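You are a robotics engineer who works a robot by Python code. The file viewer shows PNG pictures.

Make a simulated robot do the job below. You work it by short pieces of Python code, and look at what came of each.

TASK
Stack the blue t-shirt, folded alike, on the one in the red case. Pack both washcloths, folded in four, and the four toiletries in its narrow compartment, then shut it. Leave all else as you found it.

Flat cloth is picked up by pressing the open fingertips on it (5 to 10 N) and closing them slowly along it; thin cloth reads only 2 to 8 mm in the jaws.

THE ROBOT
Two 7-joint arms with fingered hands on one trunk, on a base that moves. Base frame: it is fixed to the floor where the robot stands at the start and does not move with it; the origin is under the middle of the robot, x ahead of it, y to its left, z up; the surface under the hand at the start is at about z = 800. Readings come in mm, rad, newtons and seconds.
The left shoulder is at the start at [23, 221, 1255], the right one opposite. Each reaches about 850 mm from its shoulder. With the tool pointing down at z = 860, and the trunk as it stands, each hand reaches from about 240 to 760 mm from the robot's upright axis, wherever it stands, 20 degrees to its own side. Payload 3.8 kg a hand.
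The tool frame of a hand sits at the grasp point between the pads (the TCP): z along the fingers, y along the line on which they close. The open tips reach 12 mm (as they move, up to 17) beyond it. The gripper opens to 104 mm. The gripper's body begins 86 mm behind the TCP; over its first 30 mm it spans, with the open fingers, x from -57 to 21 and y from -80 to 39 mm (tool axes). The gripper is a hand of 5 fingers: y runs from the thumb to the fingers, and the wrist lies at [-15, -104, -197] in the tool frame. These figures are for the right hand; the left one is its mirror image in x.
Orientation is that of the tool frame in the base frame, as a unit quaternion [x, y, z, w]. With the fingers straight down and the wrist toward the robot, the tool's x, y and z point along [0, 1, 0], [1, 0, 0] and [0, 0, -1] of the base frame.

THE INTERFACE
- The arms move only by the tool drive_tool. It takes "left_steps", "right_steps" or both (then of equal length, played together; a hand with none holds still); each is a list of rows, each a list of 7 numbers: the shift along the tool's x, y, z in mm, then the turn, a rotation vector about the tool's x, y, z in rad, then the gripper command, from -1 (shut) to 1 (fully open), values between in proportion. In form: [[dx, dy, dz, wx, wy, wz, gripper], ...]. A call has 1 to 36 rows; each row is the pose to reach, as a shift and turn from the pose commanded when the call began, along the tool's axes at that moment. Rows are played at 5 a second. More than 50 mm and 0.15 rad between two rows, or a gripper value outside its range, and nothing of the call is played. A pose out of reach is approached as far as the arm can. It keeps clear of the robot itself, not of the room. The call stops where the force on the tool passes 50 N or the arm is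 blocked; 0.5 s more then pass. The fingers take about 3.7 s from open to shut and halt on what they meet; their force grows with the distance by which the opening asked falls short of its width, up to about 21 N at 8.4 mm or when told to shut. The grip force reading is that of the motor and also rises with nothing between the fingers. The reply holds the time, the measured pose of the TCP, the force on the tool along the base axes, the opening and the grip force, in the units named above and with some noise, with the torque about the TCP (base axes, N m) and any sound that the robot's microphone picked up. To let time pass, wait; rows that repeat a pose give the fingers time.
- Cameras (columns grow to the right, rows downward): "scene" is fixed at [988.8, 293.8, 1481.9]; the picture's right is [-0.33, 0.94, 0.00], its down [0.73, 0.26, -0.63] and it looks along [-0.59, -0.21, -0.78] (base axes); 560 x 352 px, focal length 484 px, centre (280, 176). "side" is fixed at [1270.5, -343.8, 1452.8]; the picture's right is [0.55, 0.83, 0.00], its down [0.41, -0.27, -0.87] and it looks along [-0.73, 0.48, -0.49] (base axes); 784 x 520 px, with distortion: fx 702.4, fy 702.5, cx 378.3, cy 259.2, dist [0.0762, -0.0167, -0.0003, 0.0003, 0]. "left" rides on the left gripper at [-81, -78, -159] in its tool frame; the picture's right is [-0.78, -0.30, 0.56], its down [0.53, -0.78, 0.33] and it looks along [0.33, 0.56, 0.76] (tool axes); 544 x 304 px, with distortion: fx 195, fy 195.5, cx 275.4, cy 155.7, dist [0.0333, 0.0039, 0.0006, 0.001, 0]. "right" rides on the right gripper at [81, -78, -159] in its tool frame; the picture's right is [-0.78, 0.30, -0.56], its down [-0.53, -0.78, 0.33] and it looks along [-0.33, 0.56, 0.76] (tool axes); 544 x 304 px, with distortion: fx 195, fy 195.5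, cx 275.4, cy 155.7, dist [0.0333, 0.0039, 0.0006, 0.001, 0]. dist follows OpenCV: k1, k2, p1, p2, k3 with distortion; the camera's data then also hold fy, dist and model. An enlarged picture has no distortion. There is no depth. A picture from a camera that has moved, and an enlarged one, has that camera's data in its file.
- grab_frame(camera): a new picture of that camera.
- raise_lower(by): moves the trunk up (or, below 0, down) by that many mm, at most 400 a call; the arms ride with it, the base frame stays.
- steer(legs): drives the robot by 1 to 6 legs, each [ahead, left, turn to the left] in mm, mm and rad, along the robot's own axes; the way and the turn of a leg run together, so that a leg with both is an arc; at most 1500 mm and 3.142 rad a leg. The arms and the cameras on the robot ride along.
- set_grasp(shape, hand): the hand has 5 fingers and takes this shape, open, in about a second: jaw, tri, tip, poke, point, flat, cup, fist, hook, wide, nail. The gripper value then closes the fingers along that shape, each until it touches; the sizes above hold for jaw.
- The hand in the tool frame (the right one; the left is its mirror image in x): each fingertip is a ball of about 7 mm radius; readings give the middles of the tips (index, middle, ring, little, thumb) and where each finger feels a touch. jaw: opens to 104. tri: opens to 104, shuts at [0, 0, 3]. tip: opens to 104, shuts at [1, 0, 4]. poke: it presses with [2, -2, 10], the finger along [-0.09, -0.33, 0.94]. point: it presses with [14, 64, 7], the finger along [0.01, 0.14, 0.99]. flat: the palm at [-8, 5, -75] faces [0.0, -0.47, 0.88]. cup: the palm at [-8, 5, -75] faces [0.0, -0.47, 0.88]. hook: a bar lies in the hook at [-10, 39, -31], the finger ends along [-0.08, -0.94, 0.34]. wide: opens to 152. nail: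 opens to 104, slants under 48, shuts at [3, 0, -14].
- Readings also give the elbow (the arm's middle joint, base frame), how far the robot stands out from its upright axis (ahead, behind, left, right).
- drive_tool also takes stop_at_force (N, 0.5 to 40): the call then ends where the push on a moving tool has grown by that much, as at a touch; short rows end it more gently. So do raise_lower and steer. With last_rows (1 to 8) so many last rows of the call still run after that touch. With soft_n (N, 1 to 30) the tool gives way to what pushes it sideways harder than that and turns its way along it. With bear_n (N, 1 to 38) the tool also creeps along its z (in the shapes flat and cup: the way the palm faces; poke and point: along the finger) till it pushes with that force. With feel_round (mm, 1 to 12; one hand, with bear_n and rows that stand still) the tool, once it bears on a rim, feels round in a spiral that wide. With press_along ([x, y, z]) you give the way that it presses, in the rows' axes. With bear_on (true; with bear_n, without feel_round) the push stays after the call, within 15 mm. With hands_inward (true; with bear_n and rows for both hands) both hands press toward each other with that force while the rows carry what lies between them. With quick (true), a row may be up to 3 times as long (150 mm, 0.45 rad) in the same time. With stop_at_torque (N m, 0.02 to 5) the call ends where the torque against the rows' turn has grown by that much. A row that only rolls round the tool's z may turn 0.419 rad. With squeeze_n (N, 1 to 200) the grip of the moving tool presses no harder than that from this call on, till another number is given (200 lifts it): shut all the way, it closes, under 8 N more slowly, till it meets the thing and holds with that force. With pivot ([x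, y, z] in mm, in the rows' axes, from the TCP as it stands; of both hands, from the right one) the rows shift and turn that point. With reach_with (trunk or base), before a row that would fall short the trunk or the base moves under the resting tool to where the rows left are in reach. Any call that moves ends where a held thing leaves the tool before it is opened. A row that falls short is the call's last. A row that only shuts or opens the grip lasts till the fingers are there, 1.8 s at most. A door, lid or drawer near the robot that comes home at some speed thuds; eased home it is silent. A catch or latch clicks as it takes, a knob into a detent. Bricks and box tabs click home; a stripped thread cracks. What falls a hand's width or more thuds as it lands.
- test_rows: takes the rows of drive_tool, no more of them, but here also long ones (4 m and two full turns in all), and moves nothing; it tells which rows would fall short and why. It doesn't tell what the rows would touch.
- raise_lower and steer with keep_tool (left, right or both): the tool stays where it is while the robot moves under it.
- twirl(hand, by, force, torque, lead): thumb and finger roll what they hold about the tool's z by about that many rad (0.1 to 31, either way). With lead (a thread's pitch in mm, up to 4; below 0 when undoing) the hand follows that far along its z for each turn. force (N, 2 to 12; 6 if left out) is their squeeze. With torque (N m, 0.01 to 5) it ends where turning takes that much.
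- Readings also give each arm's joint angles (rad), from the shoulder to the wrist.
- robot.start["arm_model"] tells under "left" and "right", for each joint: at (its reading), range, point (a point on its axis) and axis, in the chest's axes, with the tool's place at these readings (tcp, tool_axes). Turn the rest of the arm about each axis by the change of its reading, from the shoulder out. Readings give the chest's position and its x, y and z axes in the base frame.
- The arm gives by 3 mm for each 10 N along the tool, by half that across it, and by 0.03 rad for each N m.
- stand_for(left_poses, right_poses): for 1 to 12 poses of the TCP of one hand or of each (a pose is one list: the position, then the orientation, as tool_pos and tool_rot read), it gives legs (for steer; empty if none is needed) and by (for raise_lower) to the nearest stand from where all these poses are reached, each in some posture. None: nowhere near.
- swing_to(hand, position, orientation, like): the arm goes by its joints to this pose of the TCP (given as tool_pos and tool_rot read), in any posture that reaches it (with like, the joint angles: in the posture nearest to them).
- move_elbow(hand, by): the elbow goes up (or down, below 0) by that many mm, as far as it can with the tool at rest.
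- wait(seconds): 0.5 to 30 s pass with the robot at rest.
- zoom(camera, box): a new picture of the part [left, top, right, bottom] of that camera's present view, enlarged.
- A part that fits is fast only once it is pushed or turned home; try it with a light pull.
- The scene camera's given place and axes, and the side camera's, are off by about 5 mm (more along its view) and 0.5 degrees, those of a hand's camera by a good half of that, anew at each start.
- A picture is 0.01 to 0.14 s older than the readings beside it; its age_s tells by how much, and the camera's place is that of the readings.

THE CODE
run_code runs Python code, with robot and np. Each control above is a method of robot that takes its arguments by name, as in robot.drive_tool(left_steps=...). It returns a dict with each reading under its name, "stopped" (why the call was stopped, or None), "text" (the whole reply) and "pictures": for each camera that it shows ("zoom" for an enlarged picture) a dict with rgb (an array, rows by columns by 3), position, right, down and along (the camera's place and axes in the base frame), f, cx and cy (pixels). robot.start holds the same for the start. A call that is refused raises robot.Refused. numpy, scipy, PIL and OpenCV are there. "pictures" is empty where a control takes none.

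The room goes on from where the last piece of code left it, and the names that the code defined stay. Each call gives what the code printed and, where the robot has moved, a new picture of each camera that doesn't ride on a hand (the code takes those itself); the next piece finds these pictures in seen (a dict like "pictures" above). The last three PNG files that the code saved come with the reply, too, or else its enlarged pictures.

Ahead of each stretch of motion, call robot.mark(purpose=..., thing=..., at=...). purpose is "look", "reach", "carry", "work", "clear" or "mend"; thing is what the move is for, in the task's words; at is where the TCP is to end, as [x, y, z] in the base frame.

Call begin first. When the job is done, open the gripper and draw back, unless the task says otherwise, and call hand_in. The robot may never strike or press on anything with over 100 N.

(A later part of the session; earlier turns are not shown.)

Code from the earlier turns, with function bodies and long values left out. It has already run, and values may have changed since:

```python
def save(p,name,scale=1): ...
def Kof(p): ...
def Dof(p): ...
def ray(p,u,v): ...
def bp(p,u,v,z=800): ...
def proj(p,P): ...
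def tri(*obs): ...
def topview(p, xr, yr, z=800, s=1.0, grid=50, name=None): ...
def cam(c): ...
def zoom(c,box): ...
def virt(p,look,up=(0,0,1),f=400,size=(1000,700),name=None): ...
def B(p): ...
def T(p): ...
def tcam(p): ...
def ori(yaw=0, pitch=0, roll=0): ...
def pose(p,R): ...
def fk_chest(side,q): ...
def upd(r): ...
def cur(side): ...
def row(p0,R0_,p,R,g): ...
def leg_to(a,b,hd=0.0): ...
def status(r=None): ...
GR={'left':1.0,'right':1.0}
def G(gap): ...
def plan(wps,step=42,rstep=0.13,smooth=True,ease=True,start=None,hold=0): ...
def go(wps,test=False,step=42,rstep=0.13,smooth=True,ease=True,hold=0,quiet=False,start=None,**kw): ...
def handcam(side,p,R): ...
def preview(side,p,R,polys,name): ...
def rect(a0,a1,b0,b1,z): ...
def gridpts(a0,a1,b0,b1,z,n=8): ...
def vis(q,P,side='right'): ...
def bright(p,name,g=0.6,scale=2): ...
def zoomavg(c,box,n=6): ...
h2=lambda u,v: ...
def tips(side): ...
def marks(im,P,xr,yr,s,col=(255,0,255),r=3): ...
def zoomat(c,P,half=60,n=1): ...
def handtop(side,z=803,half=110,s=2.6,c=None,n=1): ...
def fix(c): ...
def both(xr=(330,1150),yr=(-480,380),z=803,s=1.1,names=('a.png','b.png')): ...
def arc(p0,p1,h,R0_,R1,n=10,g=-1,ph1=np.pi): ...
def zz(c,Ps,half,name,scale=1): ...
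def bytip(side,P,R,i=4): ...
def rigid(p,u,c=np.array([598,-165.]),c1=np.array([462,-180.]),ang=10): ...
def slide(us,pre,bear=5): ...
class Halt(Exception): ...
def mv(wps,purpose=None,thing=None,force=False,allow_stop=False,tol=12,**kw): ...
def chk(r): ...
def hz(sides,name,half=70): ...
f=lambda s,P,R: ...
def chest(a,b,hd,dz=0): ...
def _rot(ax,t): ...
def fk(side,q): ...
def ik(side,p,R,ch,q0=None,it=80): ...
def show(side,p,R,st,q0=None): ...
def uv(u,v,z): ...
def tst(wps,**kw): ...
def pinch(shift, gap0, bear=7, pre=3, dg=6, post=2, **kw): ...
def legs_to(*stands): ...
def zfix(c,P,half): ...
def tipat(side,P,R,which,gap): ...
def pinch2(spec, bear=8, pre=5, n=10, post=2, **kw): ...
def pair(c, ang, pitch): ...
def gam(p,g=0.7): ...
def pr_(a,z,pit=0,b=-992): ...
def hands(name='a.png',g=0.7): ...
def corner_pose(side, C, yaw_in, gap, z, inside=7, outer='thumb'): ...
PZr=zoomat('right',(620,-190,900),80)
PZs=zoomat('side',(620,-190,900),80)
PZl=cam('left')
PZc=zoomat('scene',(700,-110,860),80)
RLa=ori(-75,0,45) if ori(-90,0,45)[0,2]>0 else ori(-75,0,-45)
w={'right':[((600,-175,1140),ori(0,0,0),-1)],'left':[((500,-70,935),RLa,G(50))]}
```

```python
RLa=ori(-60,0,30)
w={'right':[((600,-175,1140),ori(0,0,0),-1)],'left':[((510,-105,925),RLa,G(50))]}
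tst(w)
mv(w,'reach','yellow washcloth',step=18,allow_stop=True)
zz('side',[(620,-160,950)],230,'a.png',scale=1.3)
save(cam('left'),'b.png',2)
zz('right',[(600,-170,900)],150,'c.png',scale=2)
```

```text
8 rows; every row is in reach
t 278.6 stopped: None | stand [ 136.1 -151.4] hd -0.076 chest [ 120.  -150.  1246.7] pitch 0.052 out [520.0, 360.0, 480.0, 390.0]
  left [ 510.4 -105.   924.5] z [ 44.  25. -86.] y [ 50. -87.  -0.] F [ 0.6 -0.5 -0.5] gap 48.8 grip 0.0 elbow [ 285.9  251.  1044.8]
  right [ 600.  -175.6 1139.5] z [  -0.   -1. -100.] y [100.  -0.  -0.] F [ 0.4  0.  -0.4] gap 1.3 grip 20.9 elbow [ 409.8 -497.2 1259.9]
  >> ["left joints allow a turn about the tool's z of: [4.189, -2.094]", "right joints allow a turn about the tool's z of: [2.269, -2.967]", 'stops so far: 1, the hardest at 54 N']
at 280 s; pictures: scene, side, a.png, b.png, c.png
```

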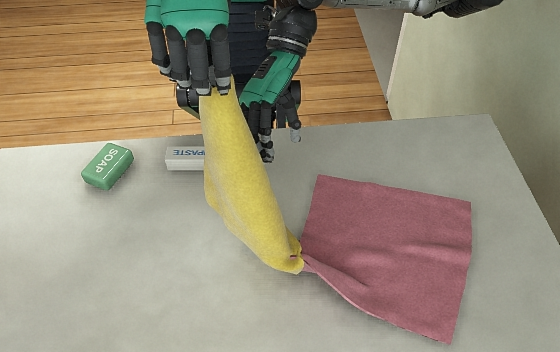

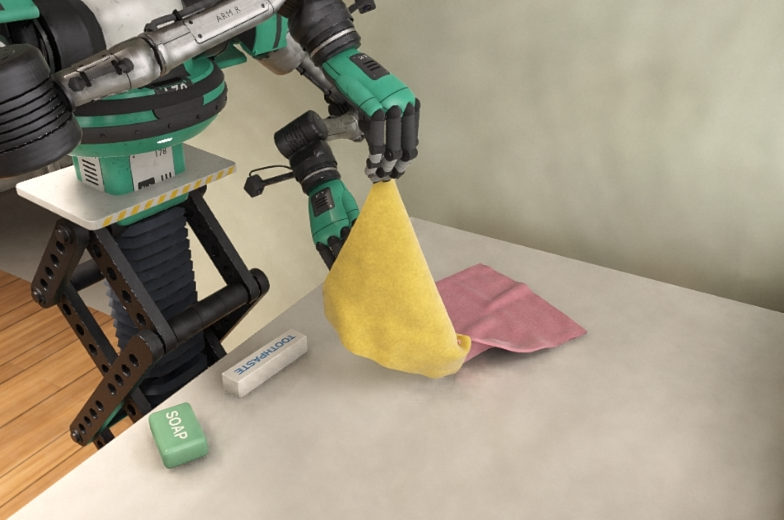

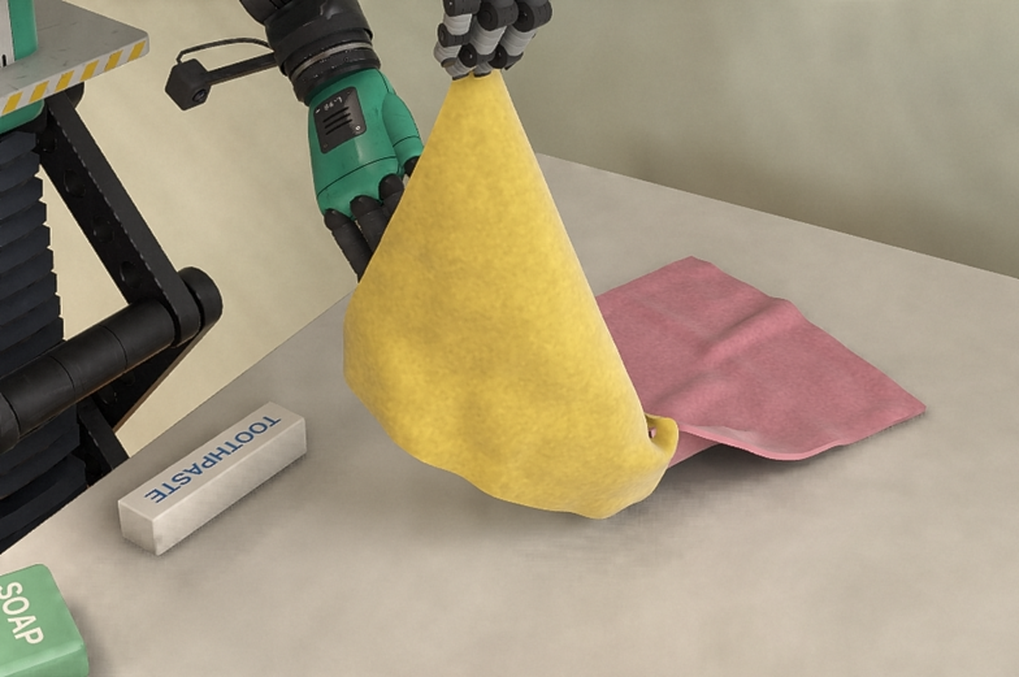

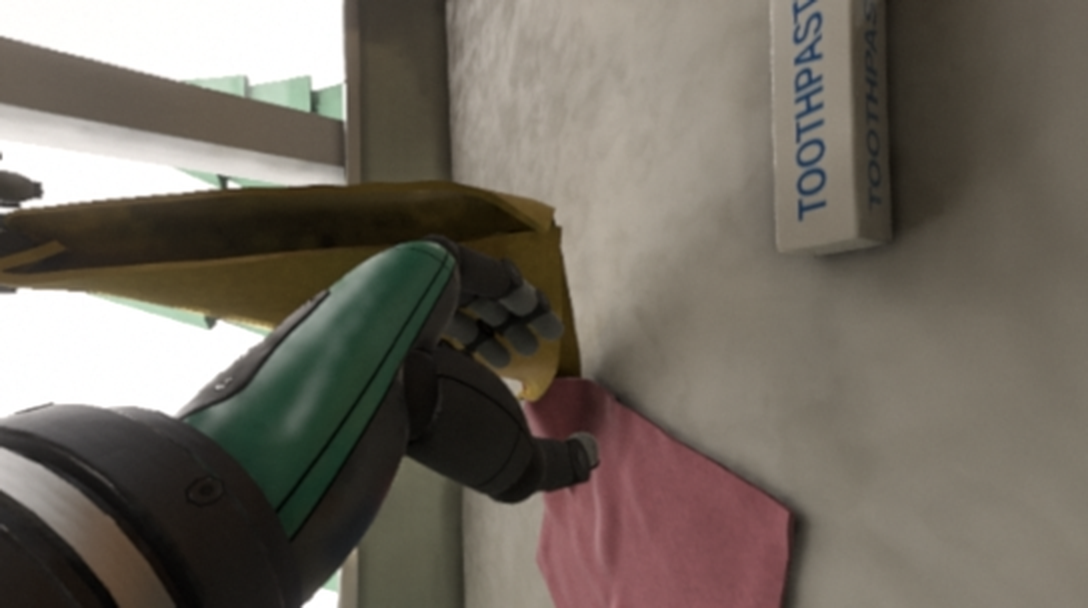

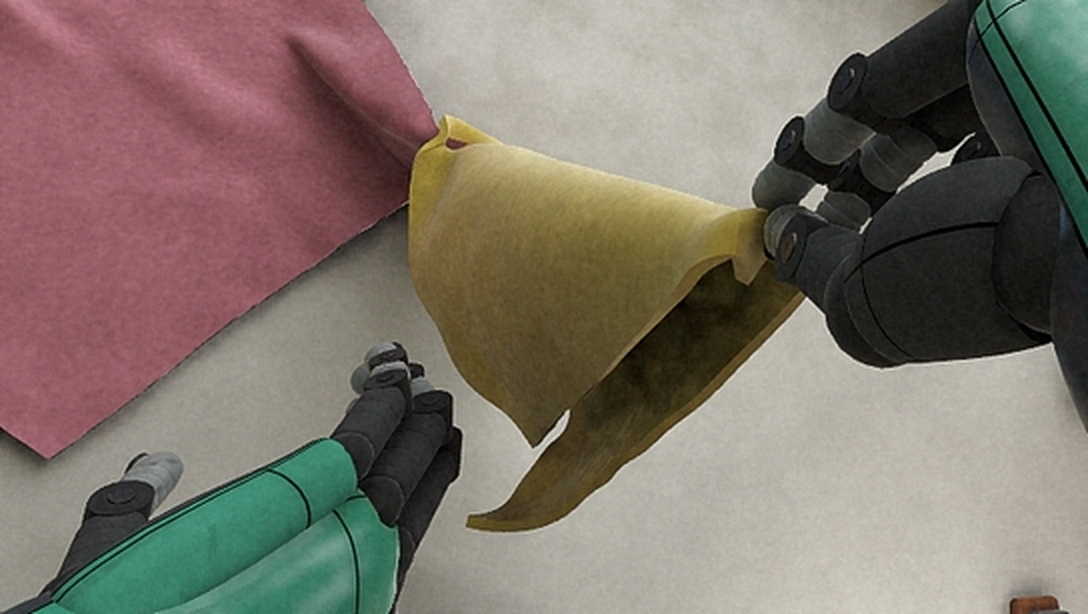

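```python
PZr=zoomat('right',(560,-190,900),75); PZl=zoomat('left',(555,-190,905),60)
save(PZr,'a.png',2); bright(PZl,'b.png',0.6,2)
```

```text
at 281 s; pictures: a.png, b.png
```

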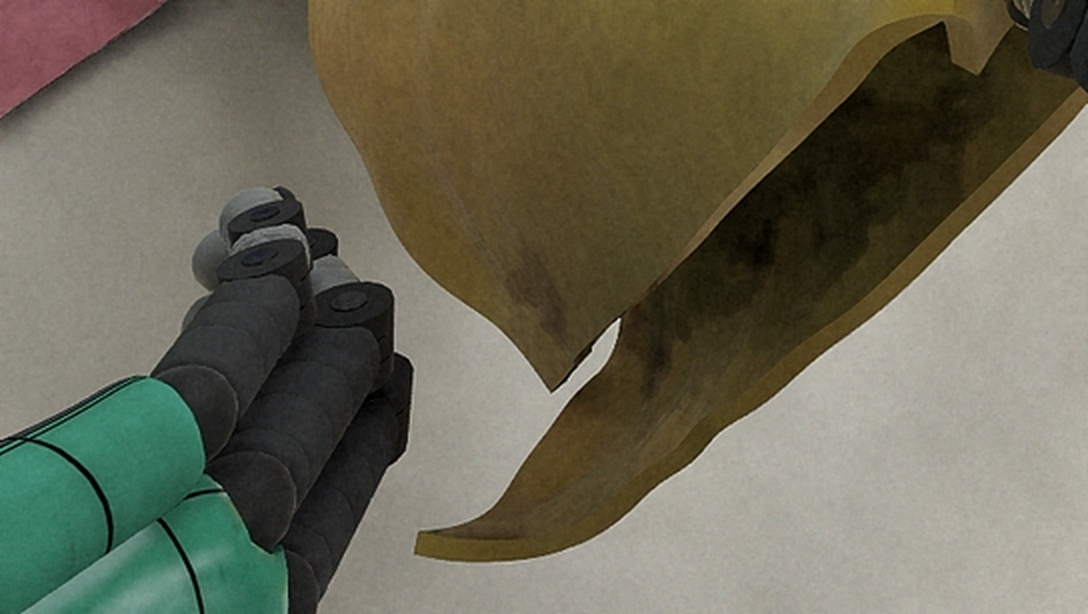

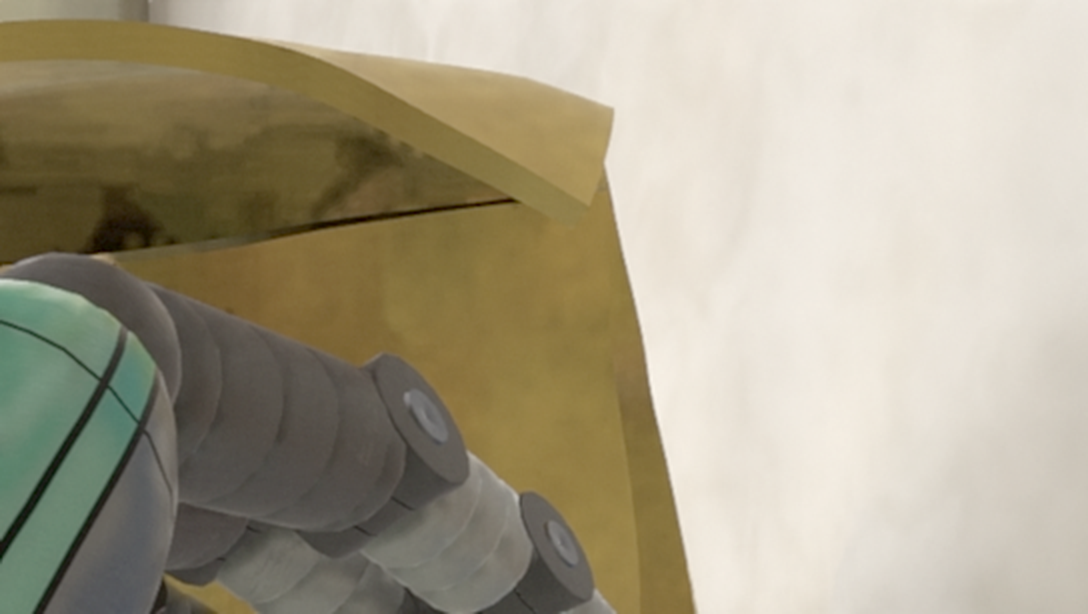

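```python
Y2p,e=tri((PZr,555/2,390/2),(PZl,592/2,192/2)); print('Y2',Y2p,e)
Y4p,e=tri((PZr,418/2,543/2),(PZl,583/2,213/2)); print('Y4',Y4p,e)
for uv in [(470,308),(400,240),(340,130)]: print(uv,[bp(PZr,uv[0]/2,uv[1]/2,z).round(0) for z in (Y2p[2],Y2p[2]-15)])
for uv in [(620,375),(560,415),(500,505)]: print('Y4 bottom',uv,bp(PZr,uv[0]/2,uv[1]/2,Y4p[2]-15).round(0))
for yaw in (-70,-55,-40):
  for ro in (35,50,65):
    R=ori(yaw,0,ro)
    import io,contextlib
    f=io.StringIO()
    with contextlib.redirect_stdout(f): tst({'left':[(Y2p+np.array([8,8,8]),R,G(30))]})
    print(yaw,ro,f.getvalue()[:200].strip())
```

```text
Y2 [ 546.2 -202.8  901. ] [1.5, 1.5]
Y4 [ 509.2 -183.8  924.1] [1.2, 1.2]
(470, 308) [array([ 556., -174.,  901.]), array([ 557., -177.,  886.])]
(400, 240) [array([ 563., -151.,  901.]), array([ 565., -153.,  886.])]
(340, 130) [array([ 579., -126.,  901.]), array([ 581., -127.,  886.])]
Y4 bottom (620, 375) [ 554. -212.  909.]
Y4 bottom (560, 415) [ 542. -203.  909.]
Y4 bottom (500, 505) [ 521. -199.  909.]
-70 35 4 rows; every row is in reach
-70 50 4 rows; every row is in reach
-70 65 6 rows; every row is in reach
-55 35 4 rows; every row is in reach
-55 50 4 rows; every row is in reach
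-55 65 6 rows; every row is in reach
-40 35 4 rows; every row is in reach
-40 50 5 rows; every row is in reach
-40 65 7 rows; every row is in reach
at 281 s; pictures: scene, side
```

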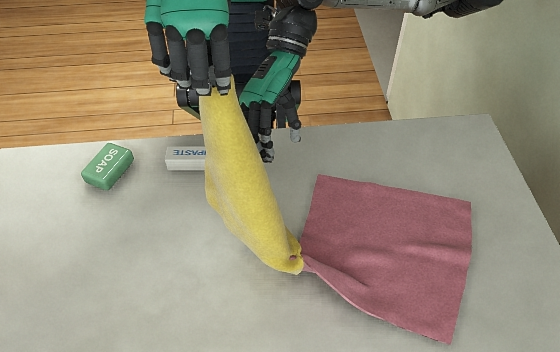

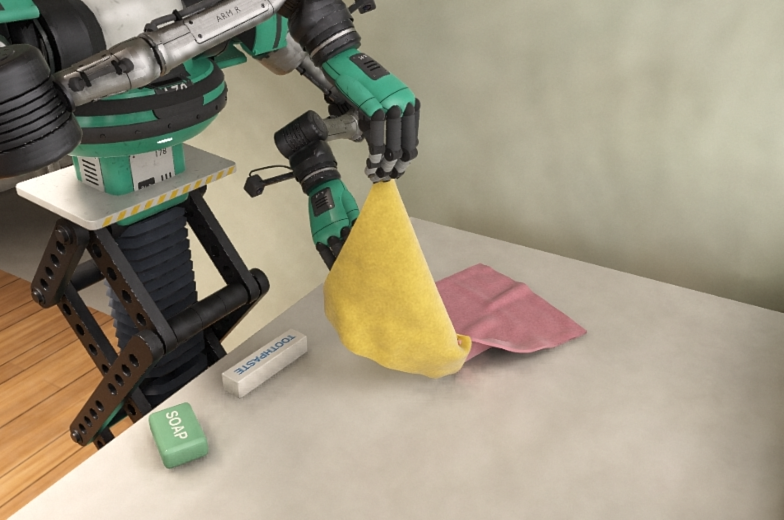

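```python
PZr=zoomat('right',(570,-190,990),110); PZl=zoomat('left',(565,-190,1010),135)
bright(PZr,'a.png',0.7,2); bright(PZl,'b.png',0.55,2)
```

```text
at 281 s; pictures: a.png, b.png
```

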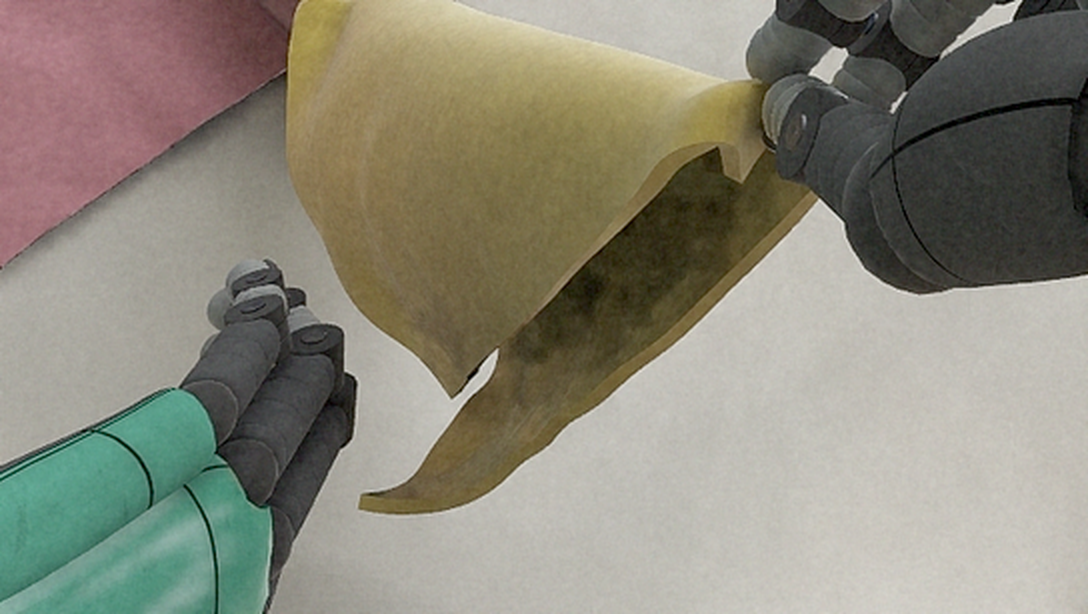

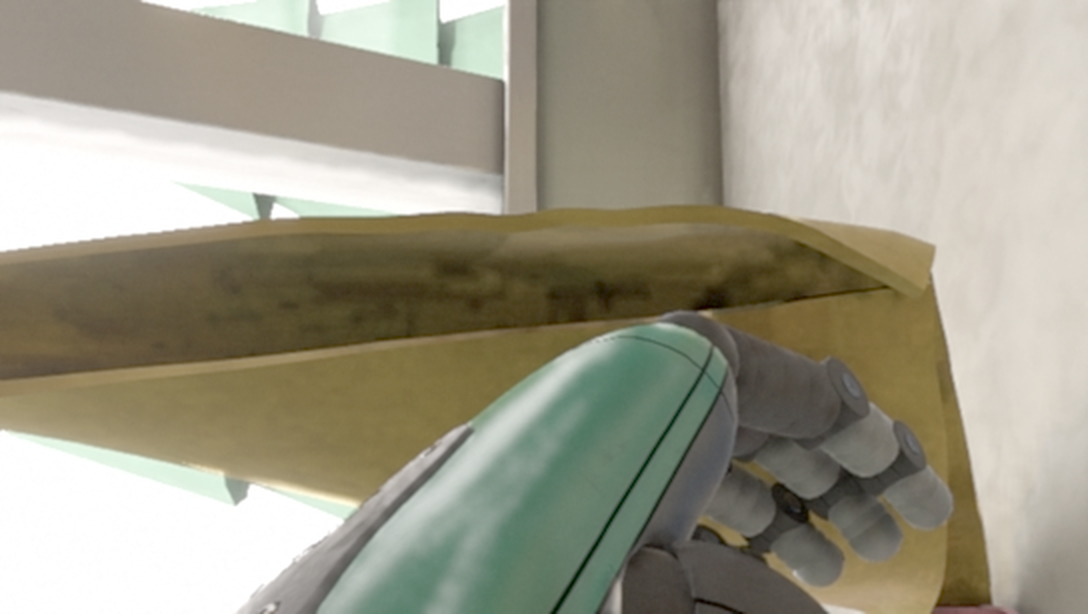

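```python
def curve3(pa,ca,pb,cb):
    cb=np.array(cb,float); t=np.linspace(0,len(cb)-1,120)
    cbb=np.c_[np.interp(t,range(len(cb)),cb[:,0]),np.interp(t,range(len(cb)),cb[:,1])]
    out=[]
    for u,v in ca:
        best=min((tri((pa,u/2,v/2),(pb,x/2,y/2)) for x,y in cbb),key=lambda r:r[1][0])
        out.append(best[0]); print((u,v),best[0].round(0),best[1])
    return np.array(out)
print('Y2 edge')
E2=curve3(PZr,[(453,397),(495,350),(540,308),(590,252),(640,195)],PZl,[(0,388),(200,368),(400,343),(600,320),(750,305),(885,289),(925,283)])
print('Y4 edge')
E4=curve3(PZr,[(362,503),(420,508),(480,488),(530,450),(600,392),(680,322),(760,245)],PZl,[(0,265),(130,245),(270,226),(450,222),(600,218),(720,214),(790,228),(860,262),(920,292)])
```

```text
Y2 edge
(453, 397) [ 545. -197.  921.] [1.6, 1.6]
(495, 350) [ 564. -205.  914.] [1.2, 1.2]
(540, 308) [ 579. -205.  938.] [0.0, 0.0]
(590, 252) [ 597. -204.  966.] [0.0, 0.0]
(640, 195) [ 617. -207.  982.] [0.0, 0.0]
Y4 edge
(362, 503) [ 509. -184.  925.] [1.1, 1.1]
(420, 508) [ 514. -195.  945.] [0.0, 0.0]
(480, 488) [ 524. -204.  963.] [0.1, 0.1]
(530, 450) [ 537. -209.  976.] [0.0, 0.0]
(600, 392) [ 555. -210. 1009.] [0.1, 0.1]
(680, 322) [ 576. -214. 1035.] [0.0, 0.0]
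(760, 245) [ 600. -221. 1050.] [0.0, 0.0]
at 281 s; pictures: none, as the robot has not moved
```

```python
Ra=ori(-95,0,58)
pa=tipat('left',np.array([546,-190,975.]),Ra,'index',34)
print(pa)
pa=pa[0] if isinstance(pa,tuple) else pa
w={'left':[((500,-135,960),ori(-80,0,45),G(40)),(pa,Ra,G(34))]}
tst(w)
mv(w,'reach','yellow washcloth',step=16,allow_stop=True)
print(tips('left'))
PZr=zoomat('right',(565,-190,960),100); PZl=zoomat('left',(560,-190,965),100)
bright(PZr,'a.png',0.7,2); bright(PZl,'b.png',0.55,2)
```

```text
(array([ 548.3, -165.6,  981.9]), array([[ 0.5, -0.1,  0.8],
       [-0. , -1. , -0.1],
       [ 0.8,  0. , -0.5]]), -0.34615384615384615)
7 rows; every row is in reach
t 282.8 stopped: None | stand [ 136.1 -151.4] hd -0.076 chest [ 119.9 -150.1 1246.7] pitch 0.052 out [520.0, 360.0, 500.0, 390.0]
  left [ 548.3 -165.8  981.9] z [ 84.  -8. -53.] y [  -9. -100.    1.] F [-0.3 -0.3  0.8] gap 33.8 grip 0.0 elbow [ 309.7  269.  1078.9]
  right [ 600.  -175.5 1140. ] z [  -0.   -0. -100.] y [100.  -0.  -0.] F [ 0.  -0.4 -0.7] gap 1.3 grip 21.0 elbow [ 409.8 -497.2 1259.9]
  >> ["left joints allow a turn about the tool's z of: [4.189, -1.396]", 'stops so far: 1, the hardest at 54 N']
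[[ 546.  -189.5  973.6]
 [ 555.2 -190.   989.2]
 [ 560.9 -192.1 1005.3]
 [ 558.4 -193.9 1024.2]
 [ 553.8 -141.2  980.3]]
at 283 s; pictures: scene, side, a.png, b.png
```

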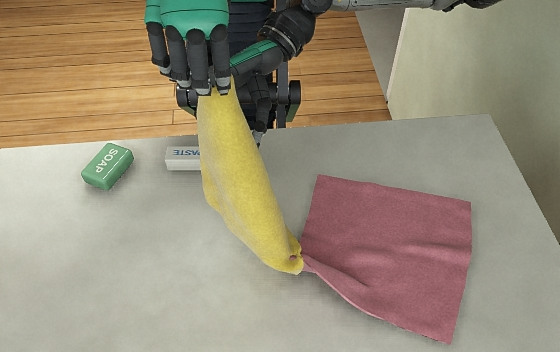

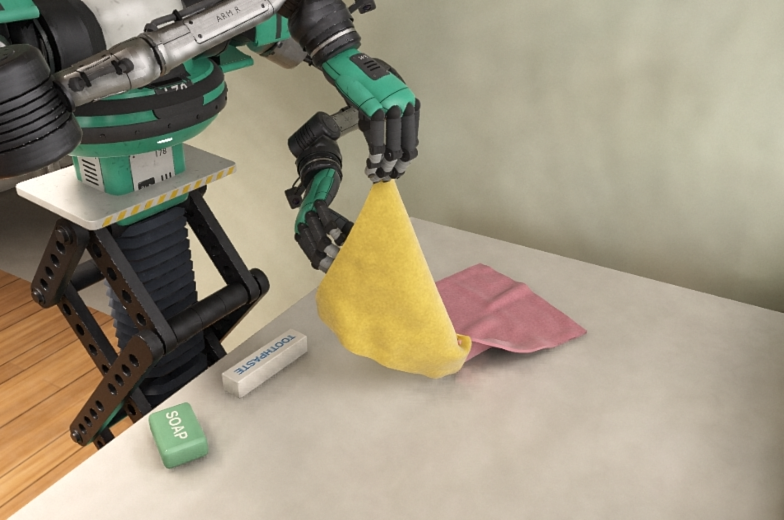

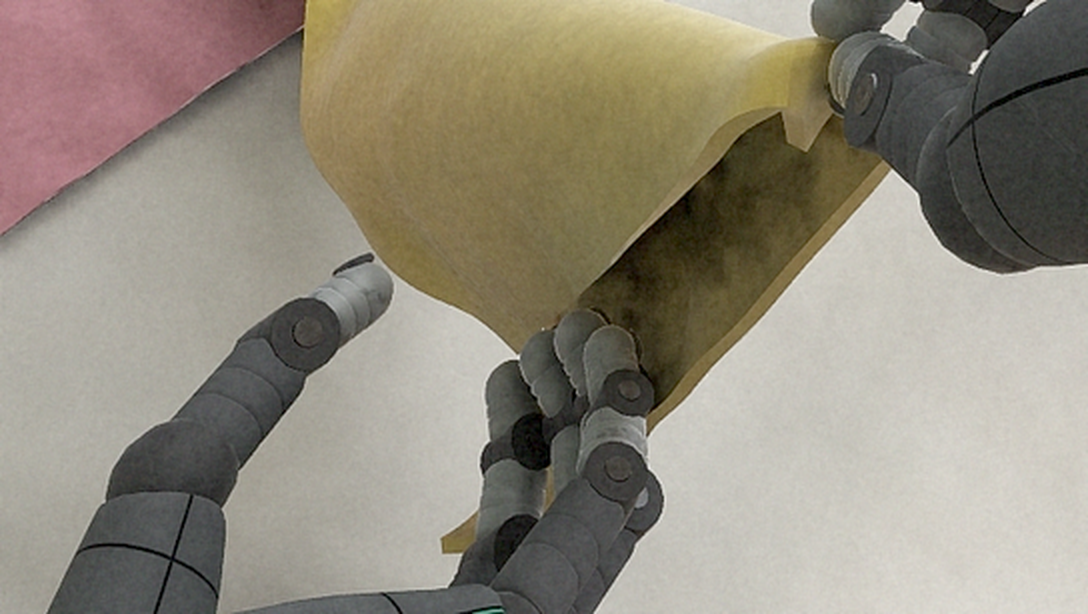

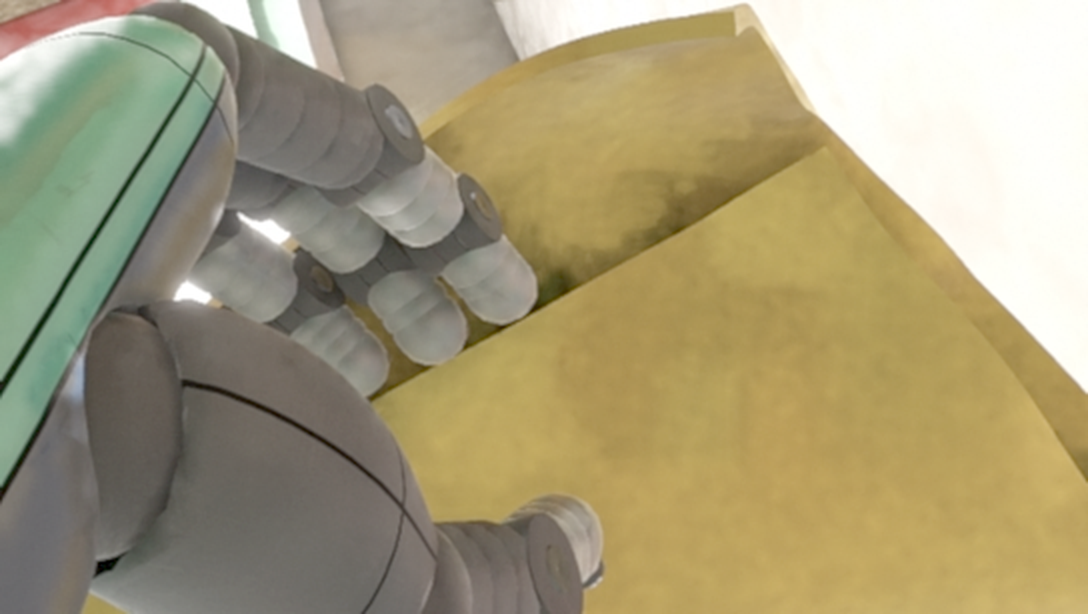

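```python
E2=curve3(PZl,[(826,147),(700,218),(560,298),(420,372)],PZr,[(490,392),(535,340),(580,292),(625,250),(680,195),(735,138)])
print(tri((PZl,503/2,285/2),(PZr,510/2,380/2)), tri((PZl,567/2,535/2),(PZr,365/2,290/2)))
```

```text
(826, 147) [ 554. -206.  897.] [0.0, 0.0]
(700, 218) [ 556. -198.  929.] [0.0, 0.0]
(560, 298) [ 557. -190.  963.] [0.0, 0.0]
(420, 372) [ 554. -182.  994.] [0.0, 0.0]
(array([ 544.8, -187.1,  974.3]), [1.5, 1.5]) (array([ 551.1, -140.5,  978.5]), [0.4, 0.4])
at 283 s; pictures: none, as the robot has not moved
```

```python
wp=[]
for P,y,ro in [((551,-203,974),-95,58),((575,-206,968),-86,58),((579,-200,942),-64,55),((575,-196,914),-44,52)]:
    wp.append(tipat('left',np.array(P,float),ori(y,0,ro),'index',34))
tst({'left':wp})
mv({'left':wp},'reach','yellow washcloth',step=10,allow_stop=True)
print(tips('left'))
PZr=zoomat('right',(565,-190,930),100); PZl=zoomat('left',(560,-190,925),80)
bright(PZr,'a.png',0.7,2); bright(PZl,'b.png',0.55,2)
```

```text
9 rows; every row is in reach
t 287.3 stopped: None | stand [ 136.1 -151.4] hd -0.076 chest [ 119.9 -150.  1246.5] pitch 0.052 out [520.0, 360.0, 350.0, 390.0]
  left [ 557.6 -177.7  920.3] z [ 55.  57. -61.] y [ 72. -69.  -0.] F [ 0.5 -0.8  0.1] gap 33.6 grip 0.1 elbow [297.2  99.2 980.1]
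  right [ 599.7 -175.4 1140. ] z [  -0.   -0. -100.] y [100.  -0.  -0.] F [-0.3 -0.7 -0.6] gap 1.3 grip 21.2 elbow [ 409.8 -497.2 1259.9]
  >> ["left joints allow a turn about the tool's z of: [2.967, -1.396]", 'stops so far: 1, the hardest at 54 N']
[[ 573.9 -195.   911.9]
 [ 581.3 -187.1  926.5]
 [ 587.7 -182.9  941.9]
 [ 589.  -184.6  961. ]
 [ 541.7 -158.   918.5]]
at 287 s; pictures: scene, side, a.png, b.png
```

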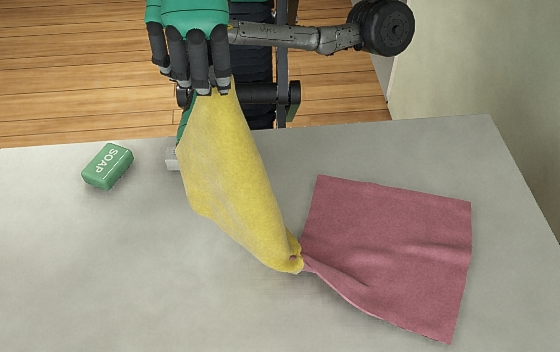

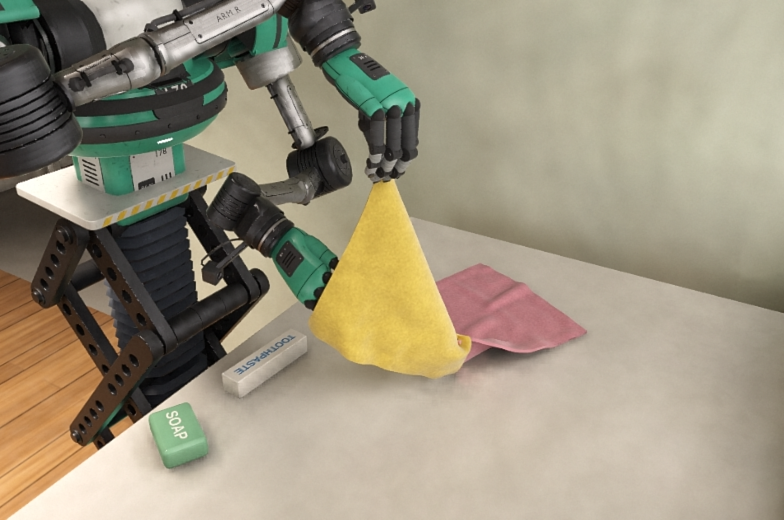

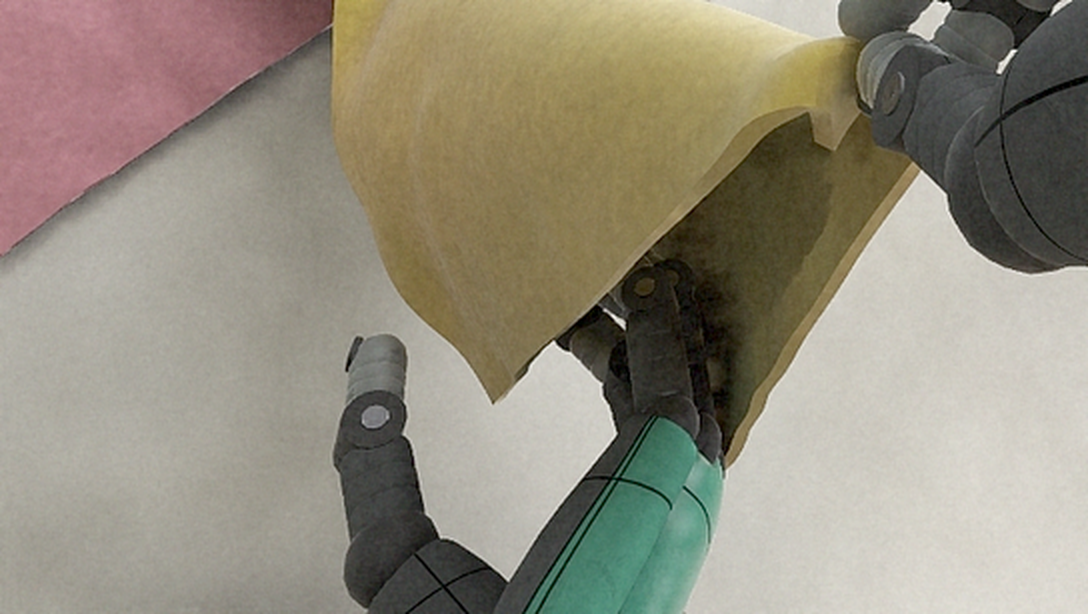

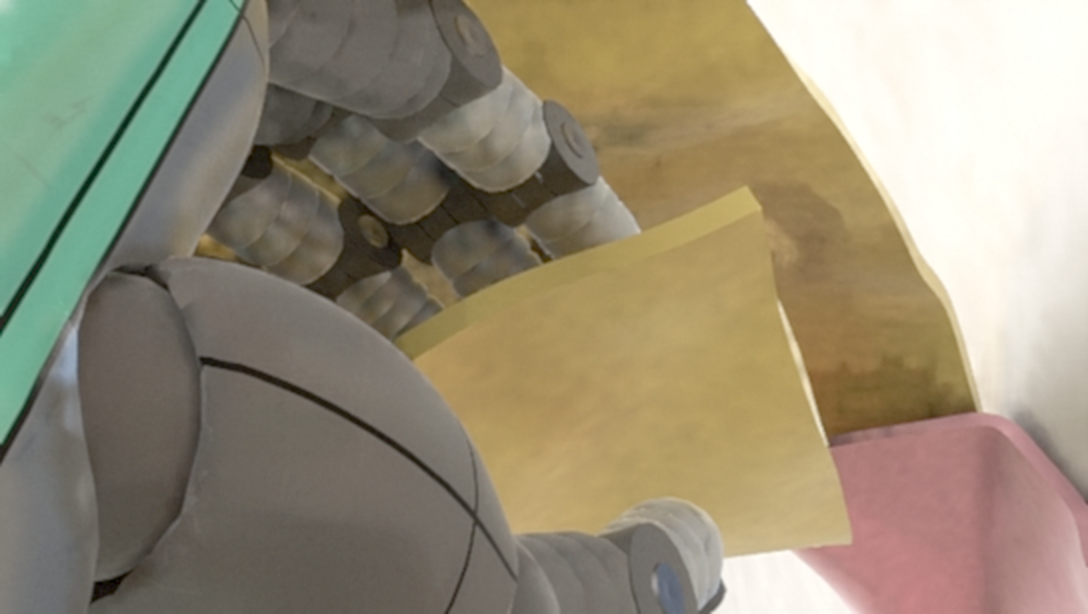

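```python
robot.mark(purpose='reach',thing='yellow washcloth',at=list(map(float,B(cur('left')[0]))))
r=robot.drive_tool(left_steps=[[-3,2,-1,0,0,0,G(15)],[-4,3,-2,0,0,0,-1],[-4,3,-2,0,0,0,-1]]); GR['left']=-1; upd(r); status()
PZl=zoomat('left',(560,-180,920),70); bright(PZl,'b.png',0.55,2)
PZr=zoomat('right',(565,-190,930),100); bright(PZr,'a.png',0.7,2)
```

```text
t 288.5 stopped: None | stand [ 136.1 -151.4] hd -0.076 chest [ 119.9 -150.  1246.4] pitch 0.052 out [520.0, 360.0, 350.0, 390.0]
  left [ 557.5 -183.   919.2] z [ 55.  57. -62.] y [ 72. -70.  -0.] F [ 0.9 -0.5 -0.2] gap 8.7 grip 0.0 elbow [298.2  94.5 980.1]
  right [ 599.7 -175.5 1140. ] z [  -0.   -0. -100.] y [100.  -0.  -0.] F [-0.1 -0.6 -0.5] gap 1.3 grip 21.0 elbow [ 409.8 -497.2 1259.9]
at 289 s; pictures: scene, side, b.png, a.png
```

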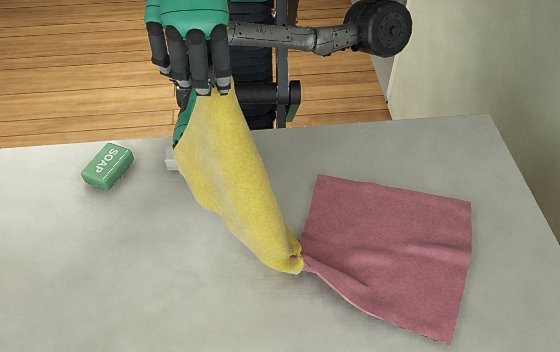

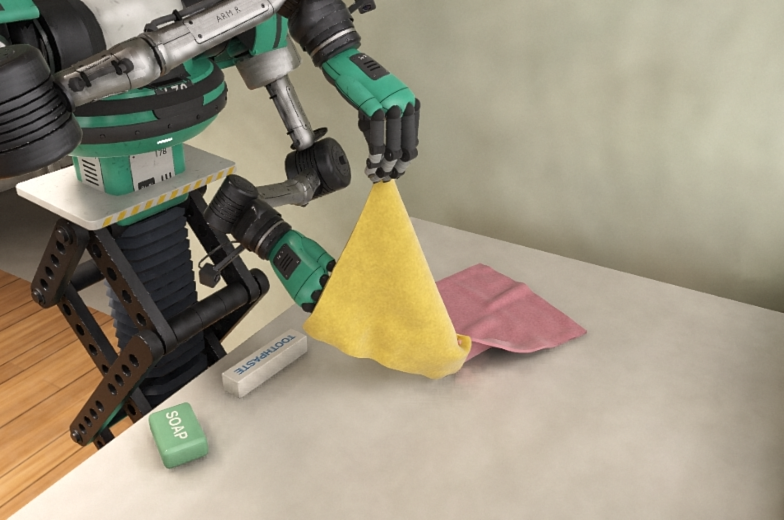

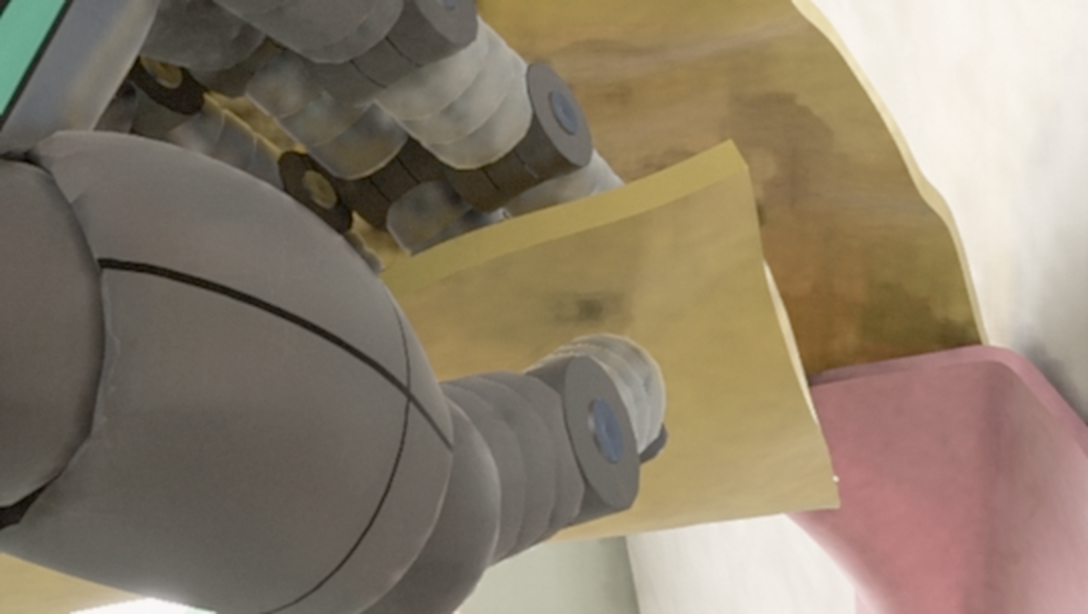

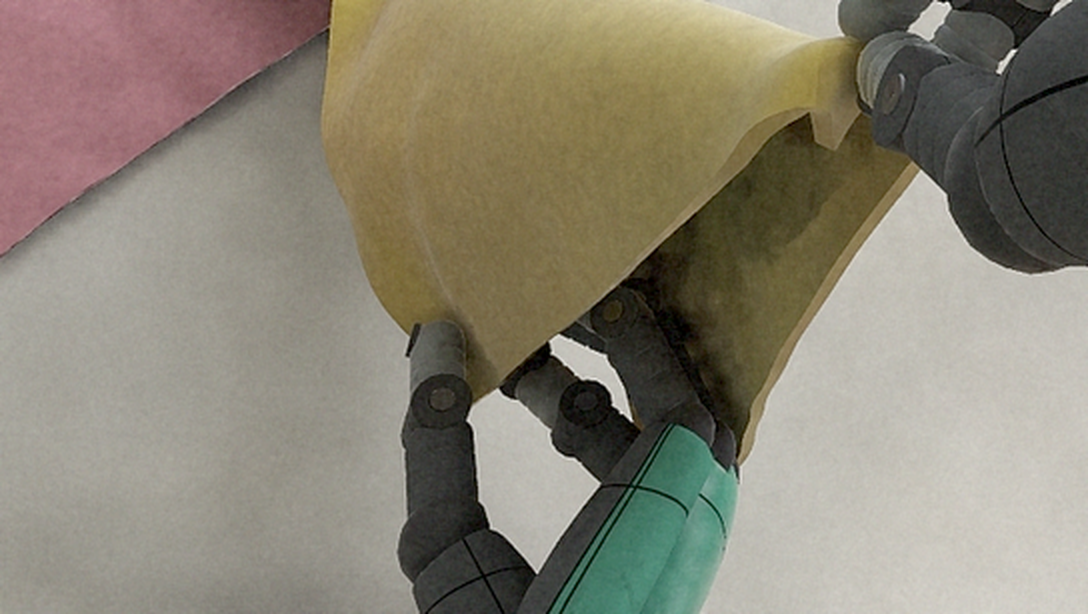

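```python
status()
r=robot.drive_tool(left_steps=[[0,0,0,0,0,0,-1]]*2); upd(r); status()
print(tips('left'))
PZl=zoomat('left',(560,-180,920),70); bright(PZl,'b.png',0.55,2)
```

```text
t 288.5 stopped: None | stand [ 136.1 -151.4] hd -0.076 chest [ 119.9 -150.  1246.4] pitch 0.052 out [520.0, 360.0, 350.0, 390.0]
  left [ 557.5 -183.   919.2] z [ 55.  57. -62.] y [ 72. -70.  -0.] F [ 0.9 -0.5 -0.2] gap 8.7 grip 0.0 elbow [298.2  94.5 980.1]
  right [ 599.7 -175.5 1140. ] z [  -0.   -0. -100.] y [100.  -0.  -0.] F [-0.1 -0.6 -0.5] gap 1.3 grip 21.0 elbow [ 409.8 -497.2 1259.9]
t 290.3 stopped: None | stand [ 136.1 -151.4] hd -0.076 chest [ 119.8 -150.1 1246.4] pitch 0.052 out [520.0, 360.0, 350.0, 390.0]
  left [ 557.5 -182.9  919.2] z [ 55.  57. -62.] y [ 72. -70.  -0.] F [ 1.2 -0.5  0.1] gap 0.0 grip 21.0 elbow [298.2  94.5 980.1]
  right [ 599.7 -175.5 1139.9] z [  -0.   -0. -100.] y [100.  -0.  -0.] F [-0.2 -0.4 -0.8] gap 1.3 grip 21.4 elbow [ 409.8 -497.2 1259.9]
[[ 558.2 -185.1  911. ]
 [ 566.6 -177.4  926.4]
 [ 569.1 -170.3  940.8]
 [ 570.1 -172.4  959.6]
 [ 552.4 -173.6  917. ]]
at 290 s; pictures: scene, side, b.png
```

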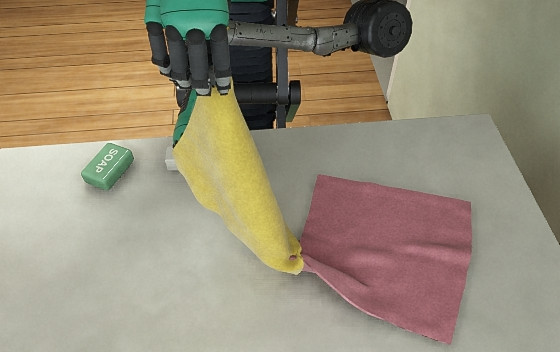

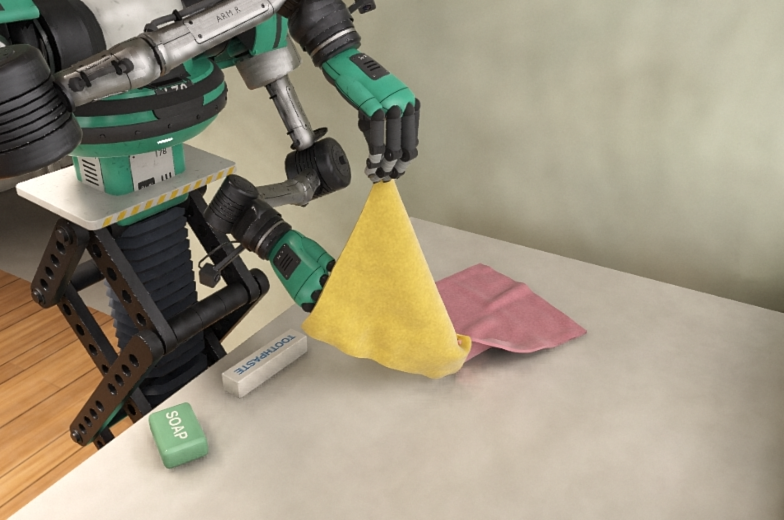

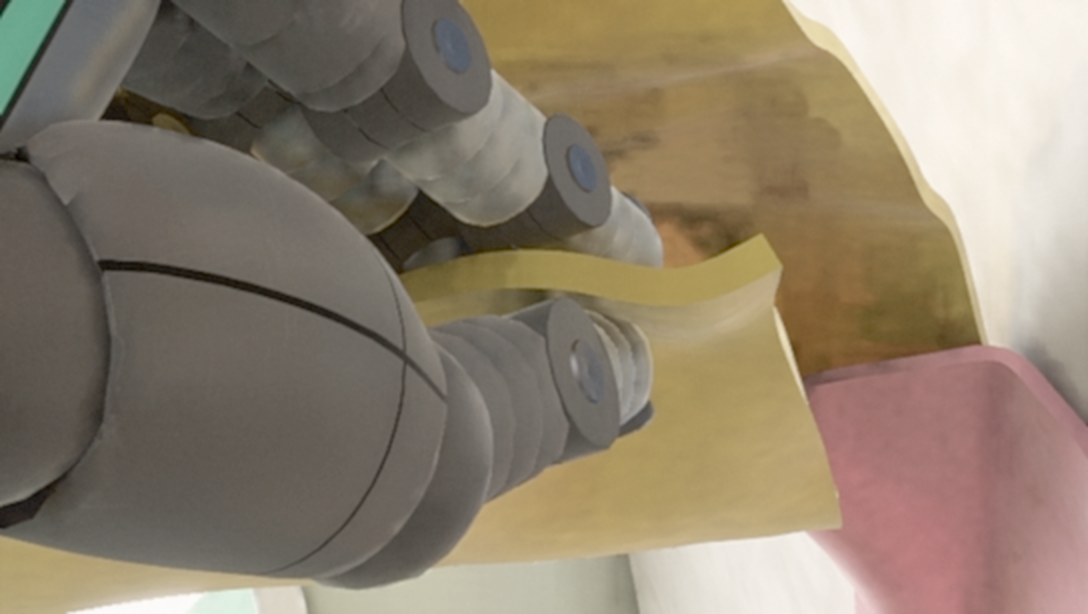

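```python
pl,Rl=cur('left'); pr,Rr=cur('right')
M0=(pl+pr)/2; u0=(pr-pl)/np.linalg.norm(pr-pl); M1=np.array([752,-250,1072.]); u1=np.array([0,-1.,0])
WL=[];WR=[]
for s in np.linspace(0,1,7)[1:]:
    u=u0*(1-s)+u1*s; u/=np.linalg.norm(u); M=M0*(1-s)+M1*s; h=112-4*np.sin(np.pi*min(s*1.3,1))-3*s
    WL.append((M-u*h,ori(-44-71*s,0,52-17*s),-1)); WR.append((M+u*h,ori(35*s,0,0),-1))
tst({'left':WL,'right':WR})
mv({'left':WL,'right':WR},'work','yellow washcloth',step=22,allow_stop=True)
zz('side',[(745,-220,940)],230,'a.png',scale=1.3)
zz('scene',[(740,-220,900)],230,'b.png',scale=1.8)
hands('c.png')
```

```text
11 rows; every row is in reach
t 292.9 stopped: stopped in row 11 (right hand): the held thing left the tool; the commanded pose is now the measured one | stand [ 136.1 -151.4] hd -0.076 chest [ 119.5 -149.9 1246.1] pitch 0.052 out [640.0, 360.0, 470.0, 480.0]
  left [ 696.9 -130.  1022.4] z [ 64.  -6. -77.] y [  -9. -100.    0.] F [-1.  -0.3  0.2] gap 0.0 grip 21.1 elbow [ 380.8  224.9 1105. ]
  right [ 711.4 -332.2 1098.6] z [   0.    0. -100.] y [90. 43.  0.] F [ 0.2 -0.1  0.2] gap 0.9 grip 6.6 elbow [ 357.9 -573.5 1225. ]
  >> ["left joints allow a turn about the tool's z of: [3.316, -1.92]", "right joints allow a turn about the tool's z of: [2.443, -1.396]", 'stops so far: 1, the hardest at 54 N', 'stopped in row 11 (right hand): the held thing left the tool; the commanded pose is now the measured one']
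at 294 s; pictures: scene, side, a.png, b.png, c.png
```

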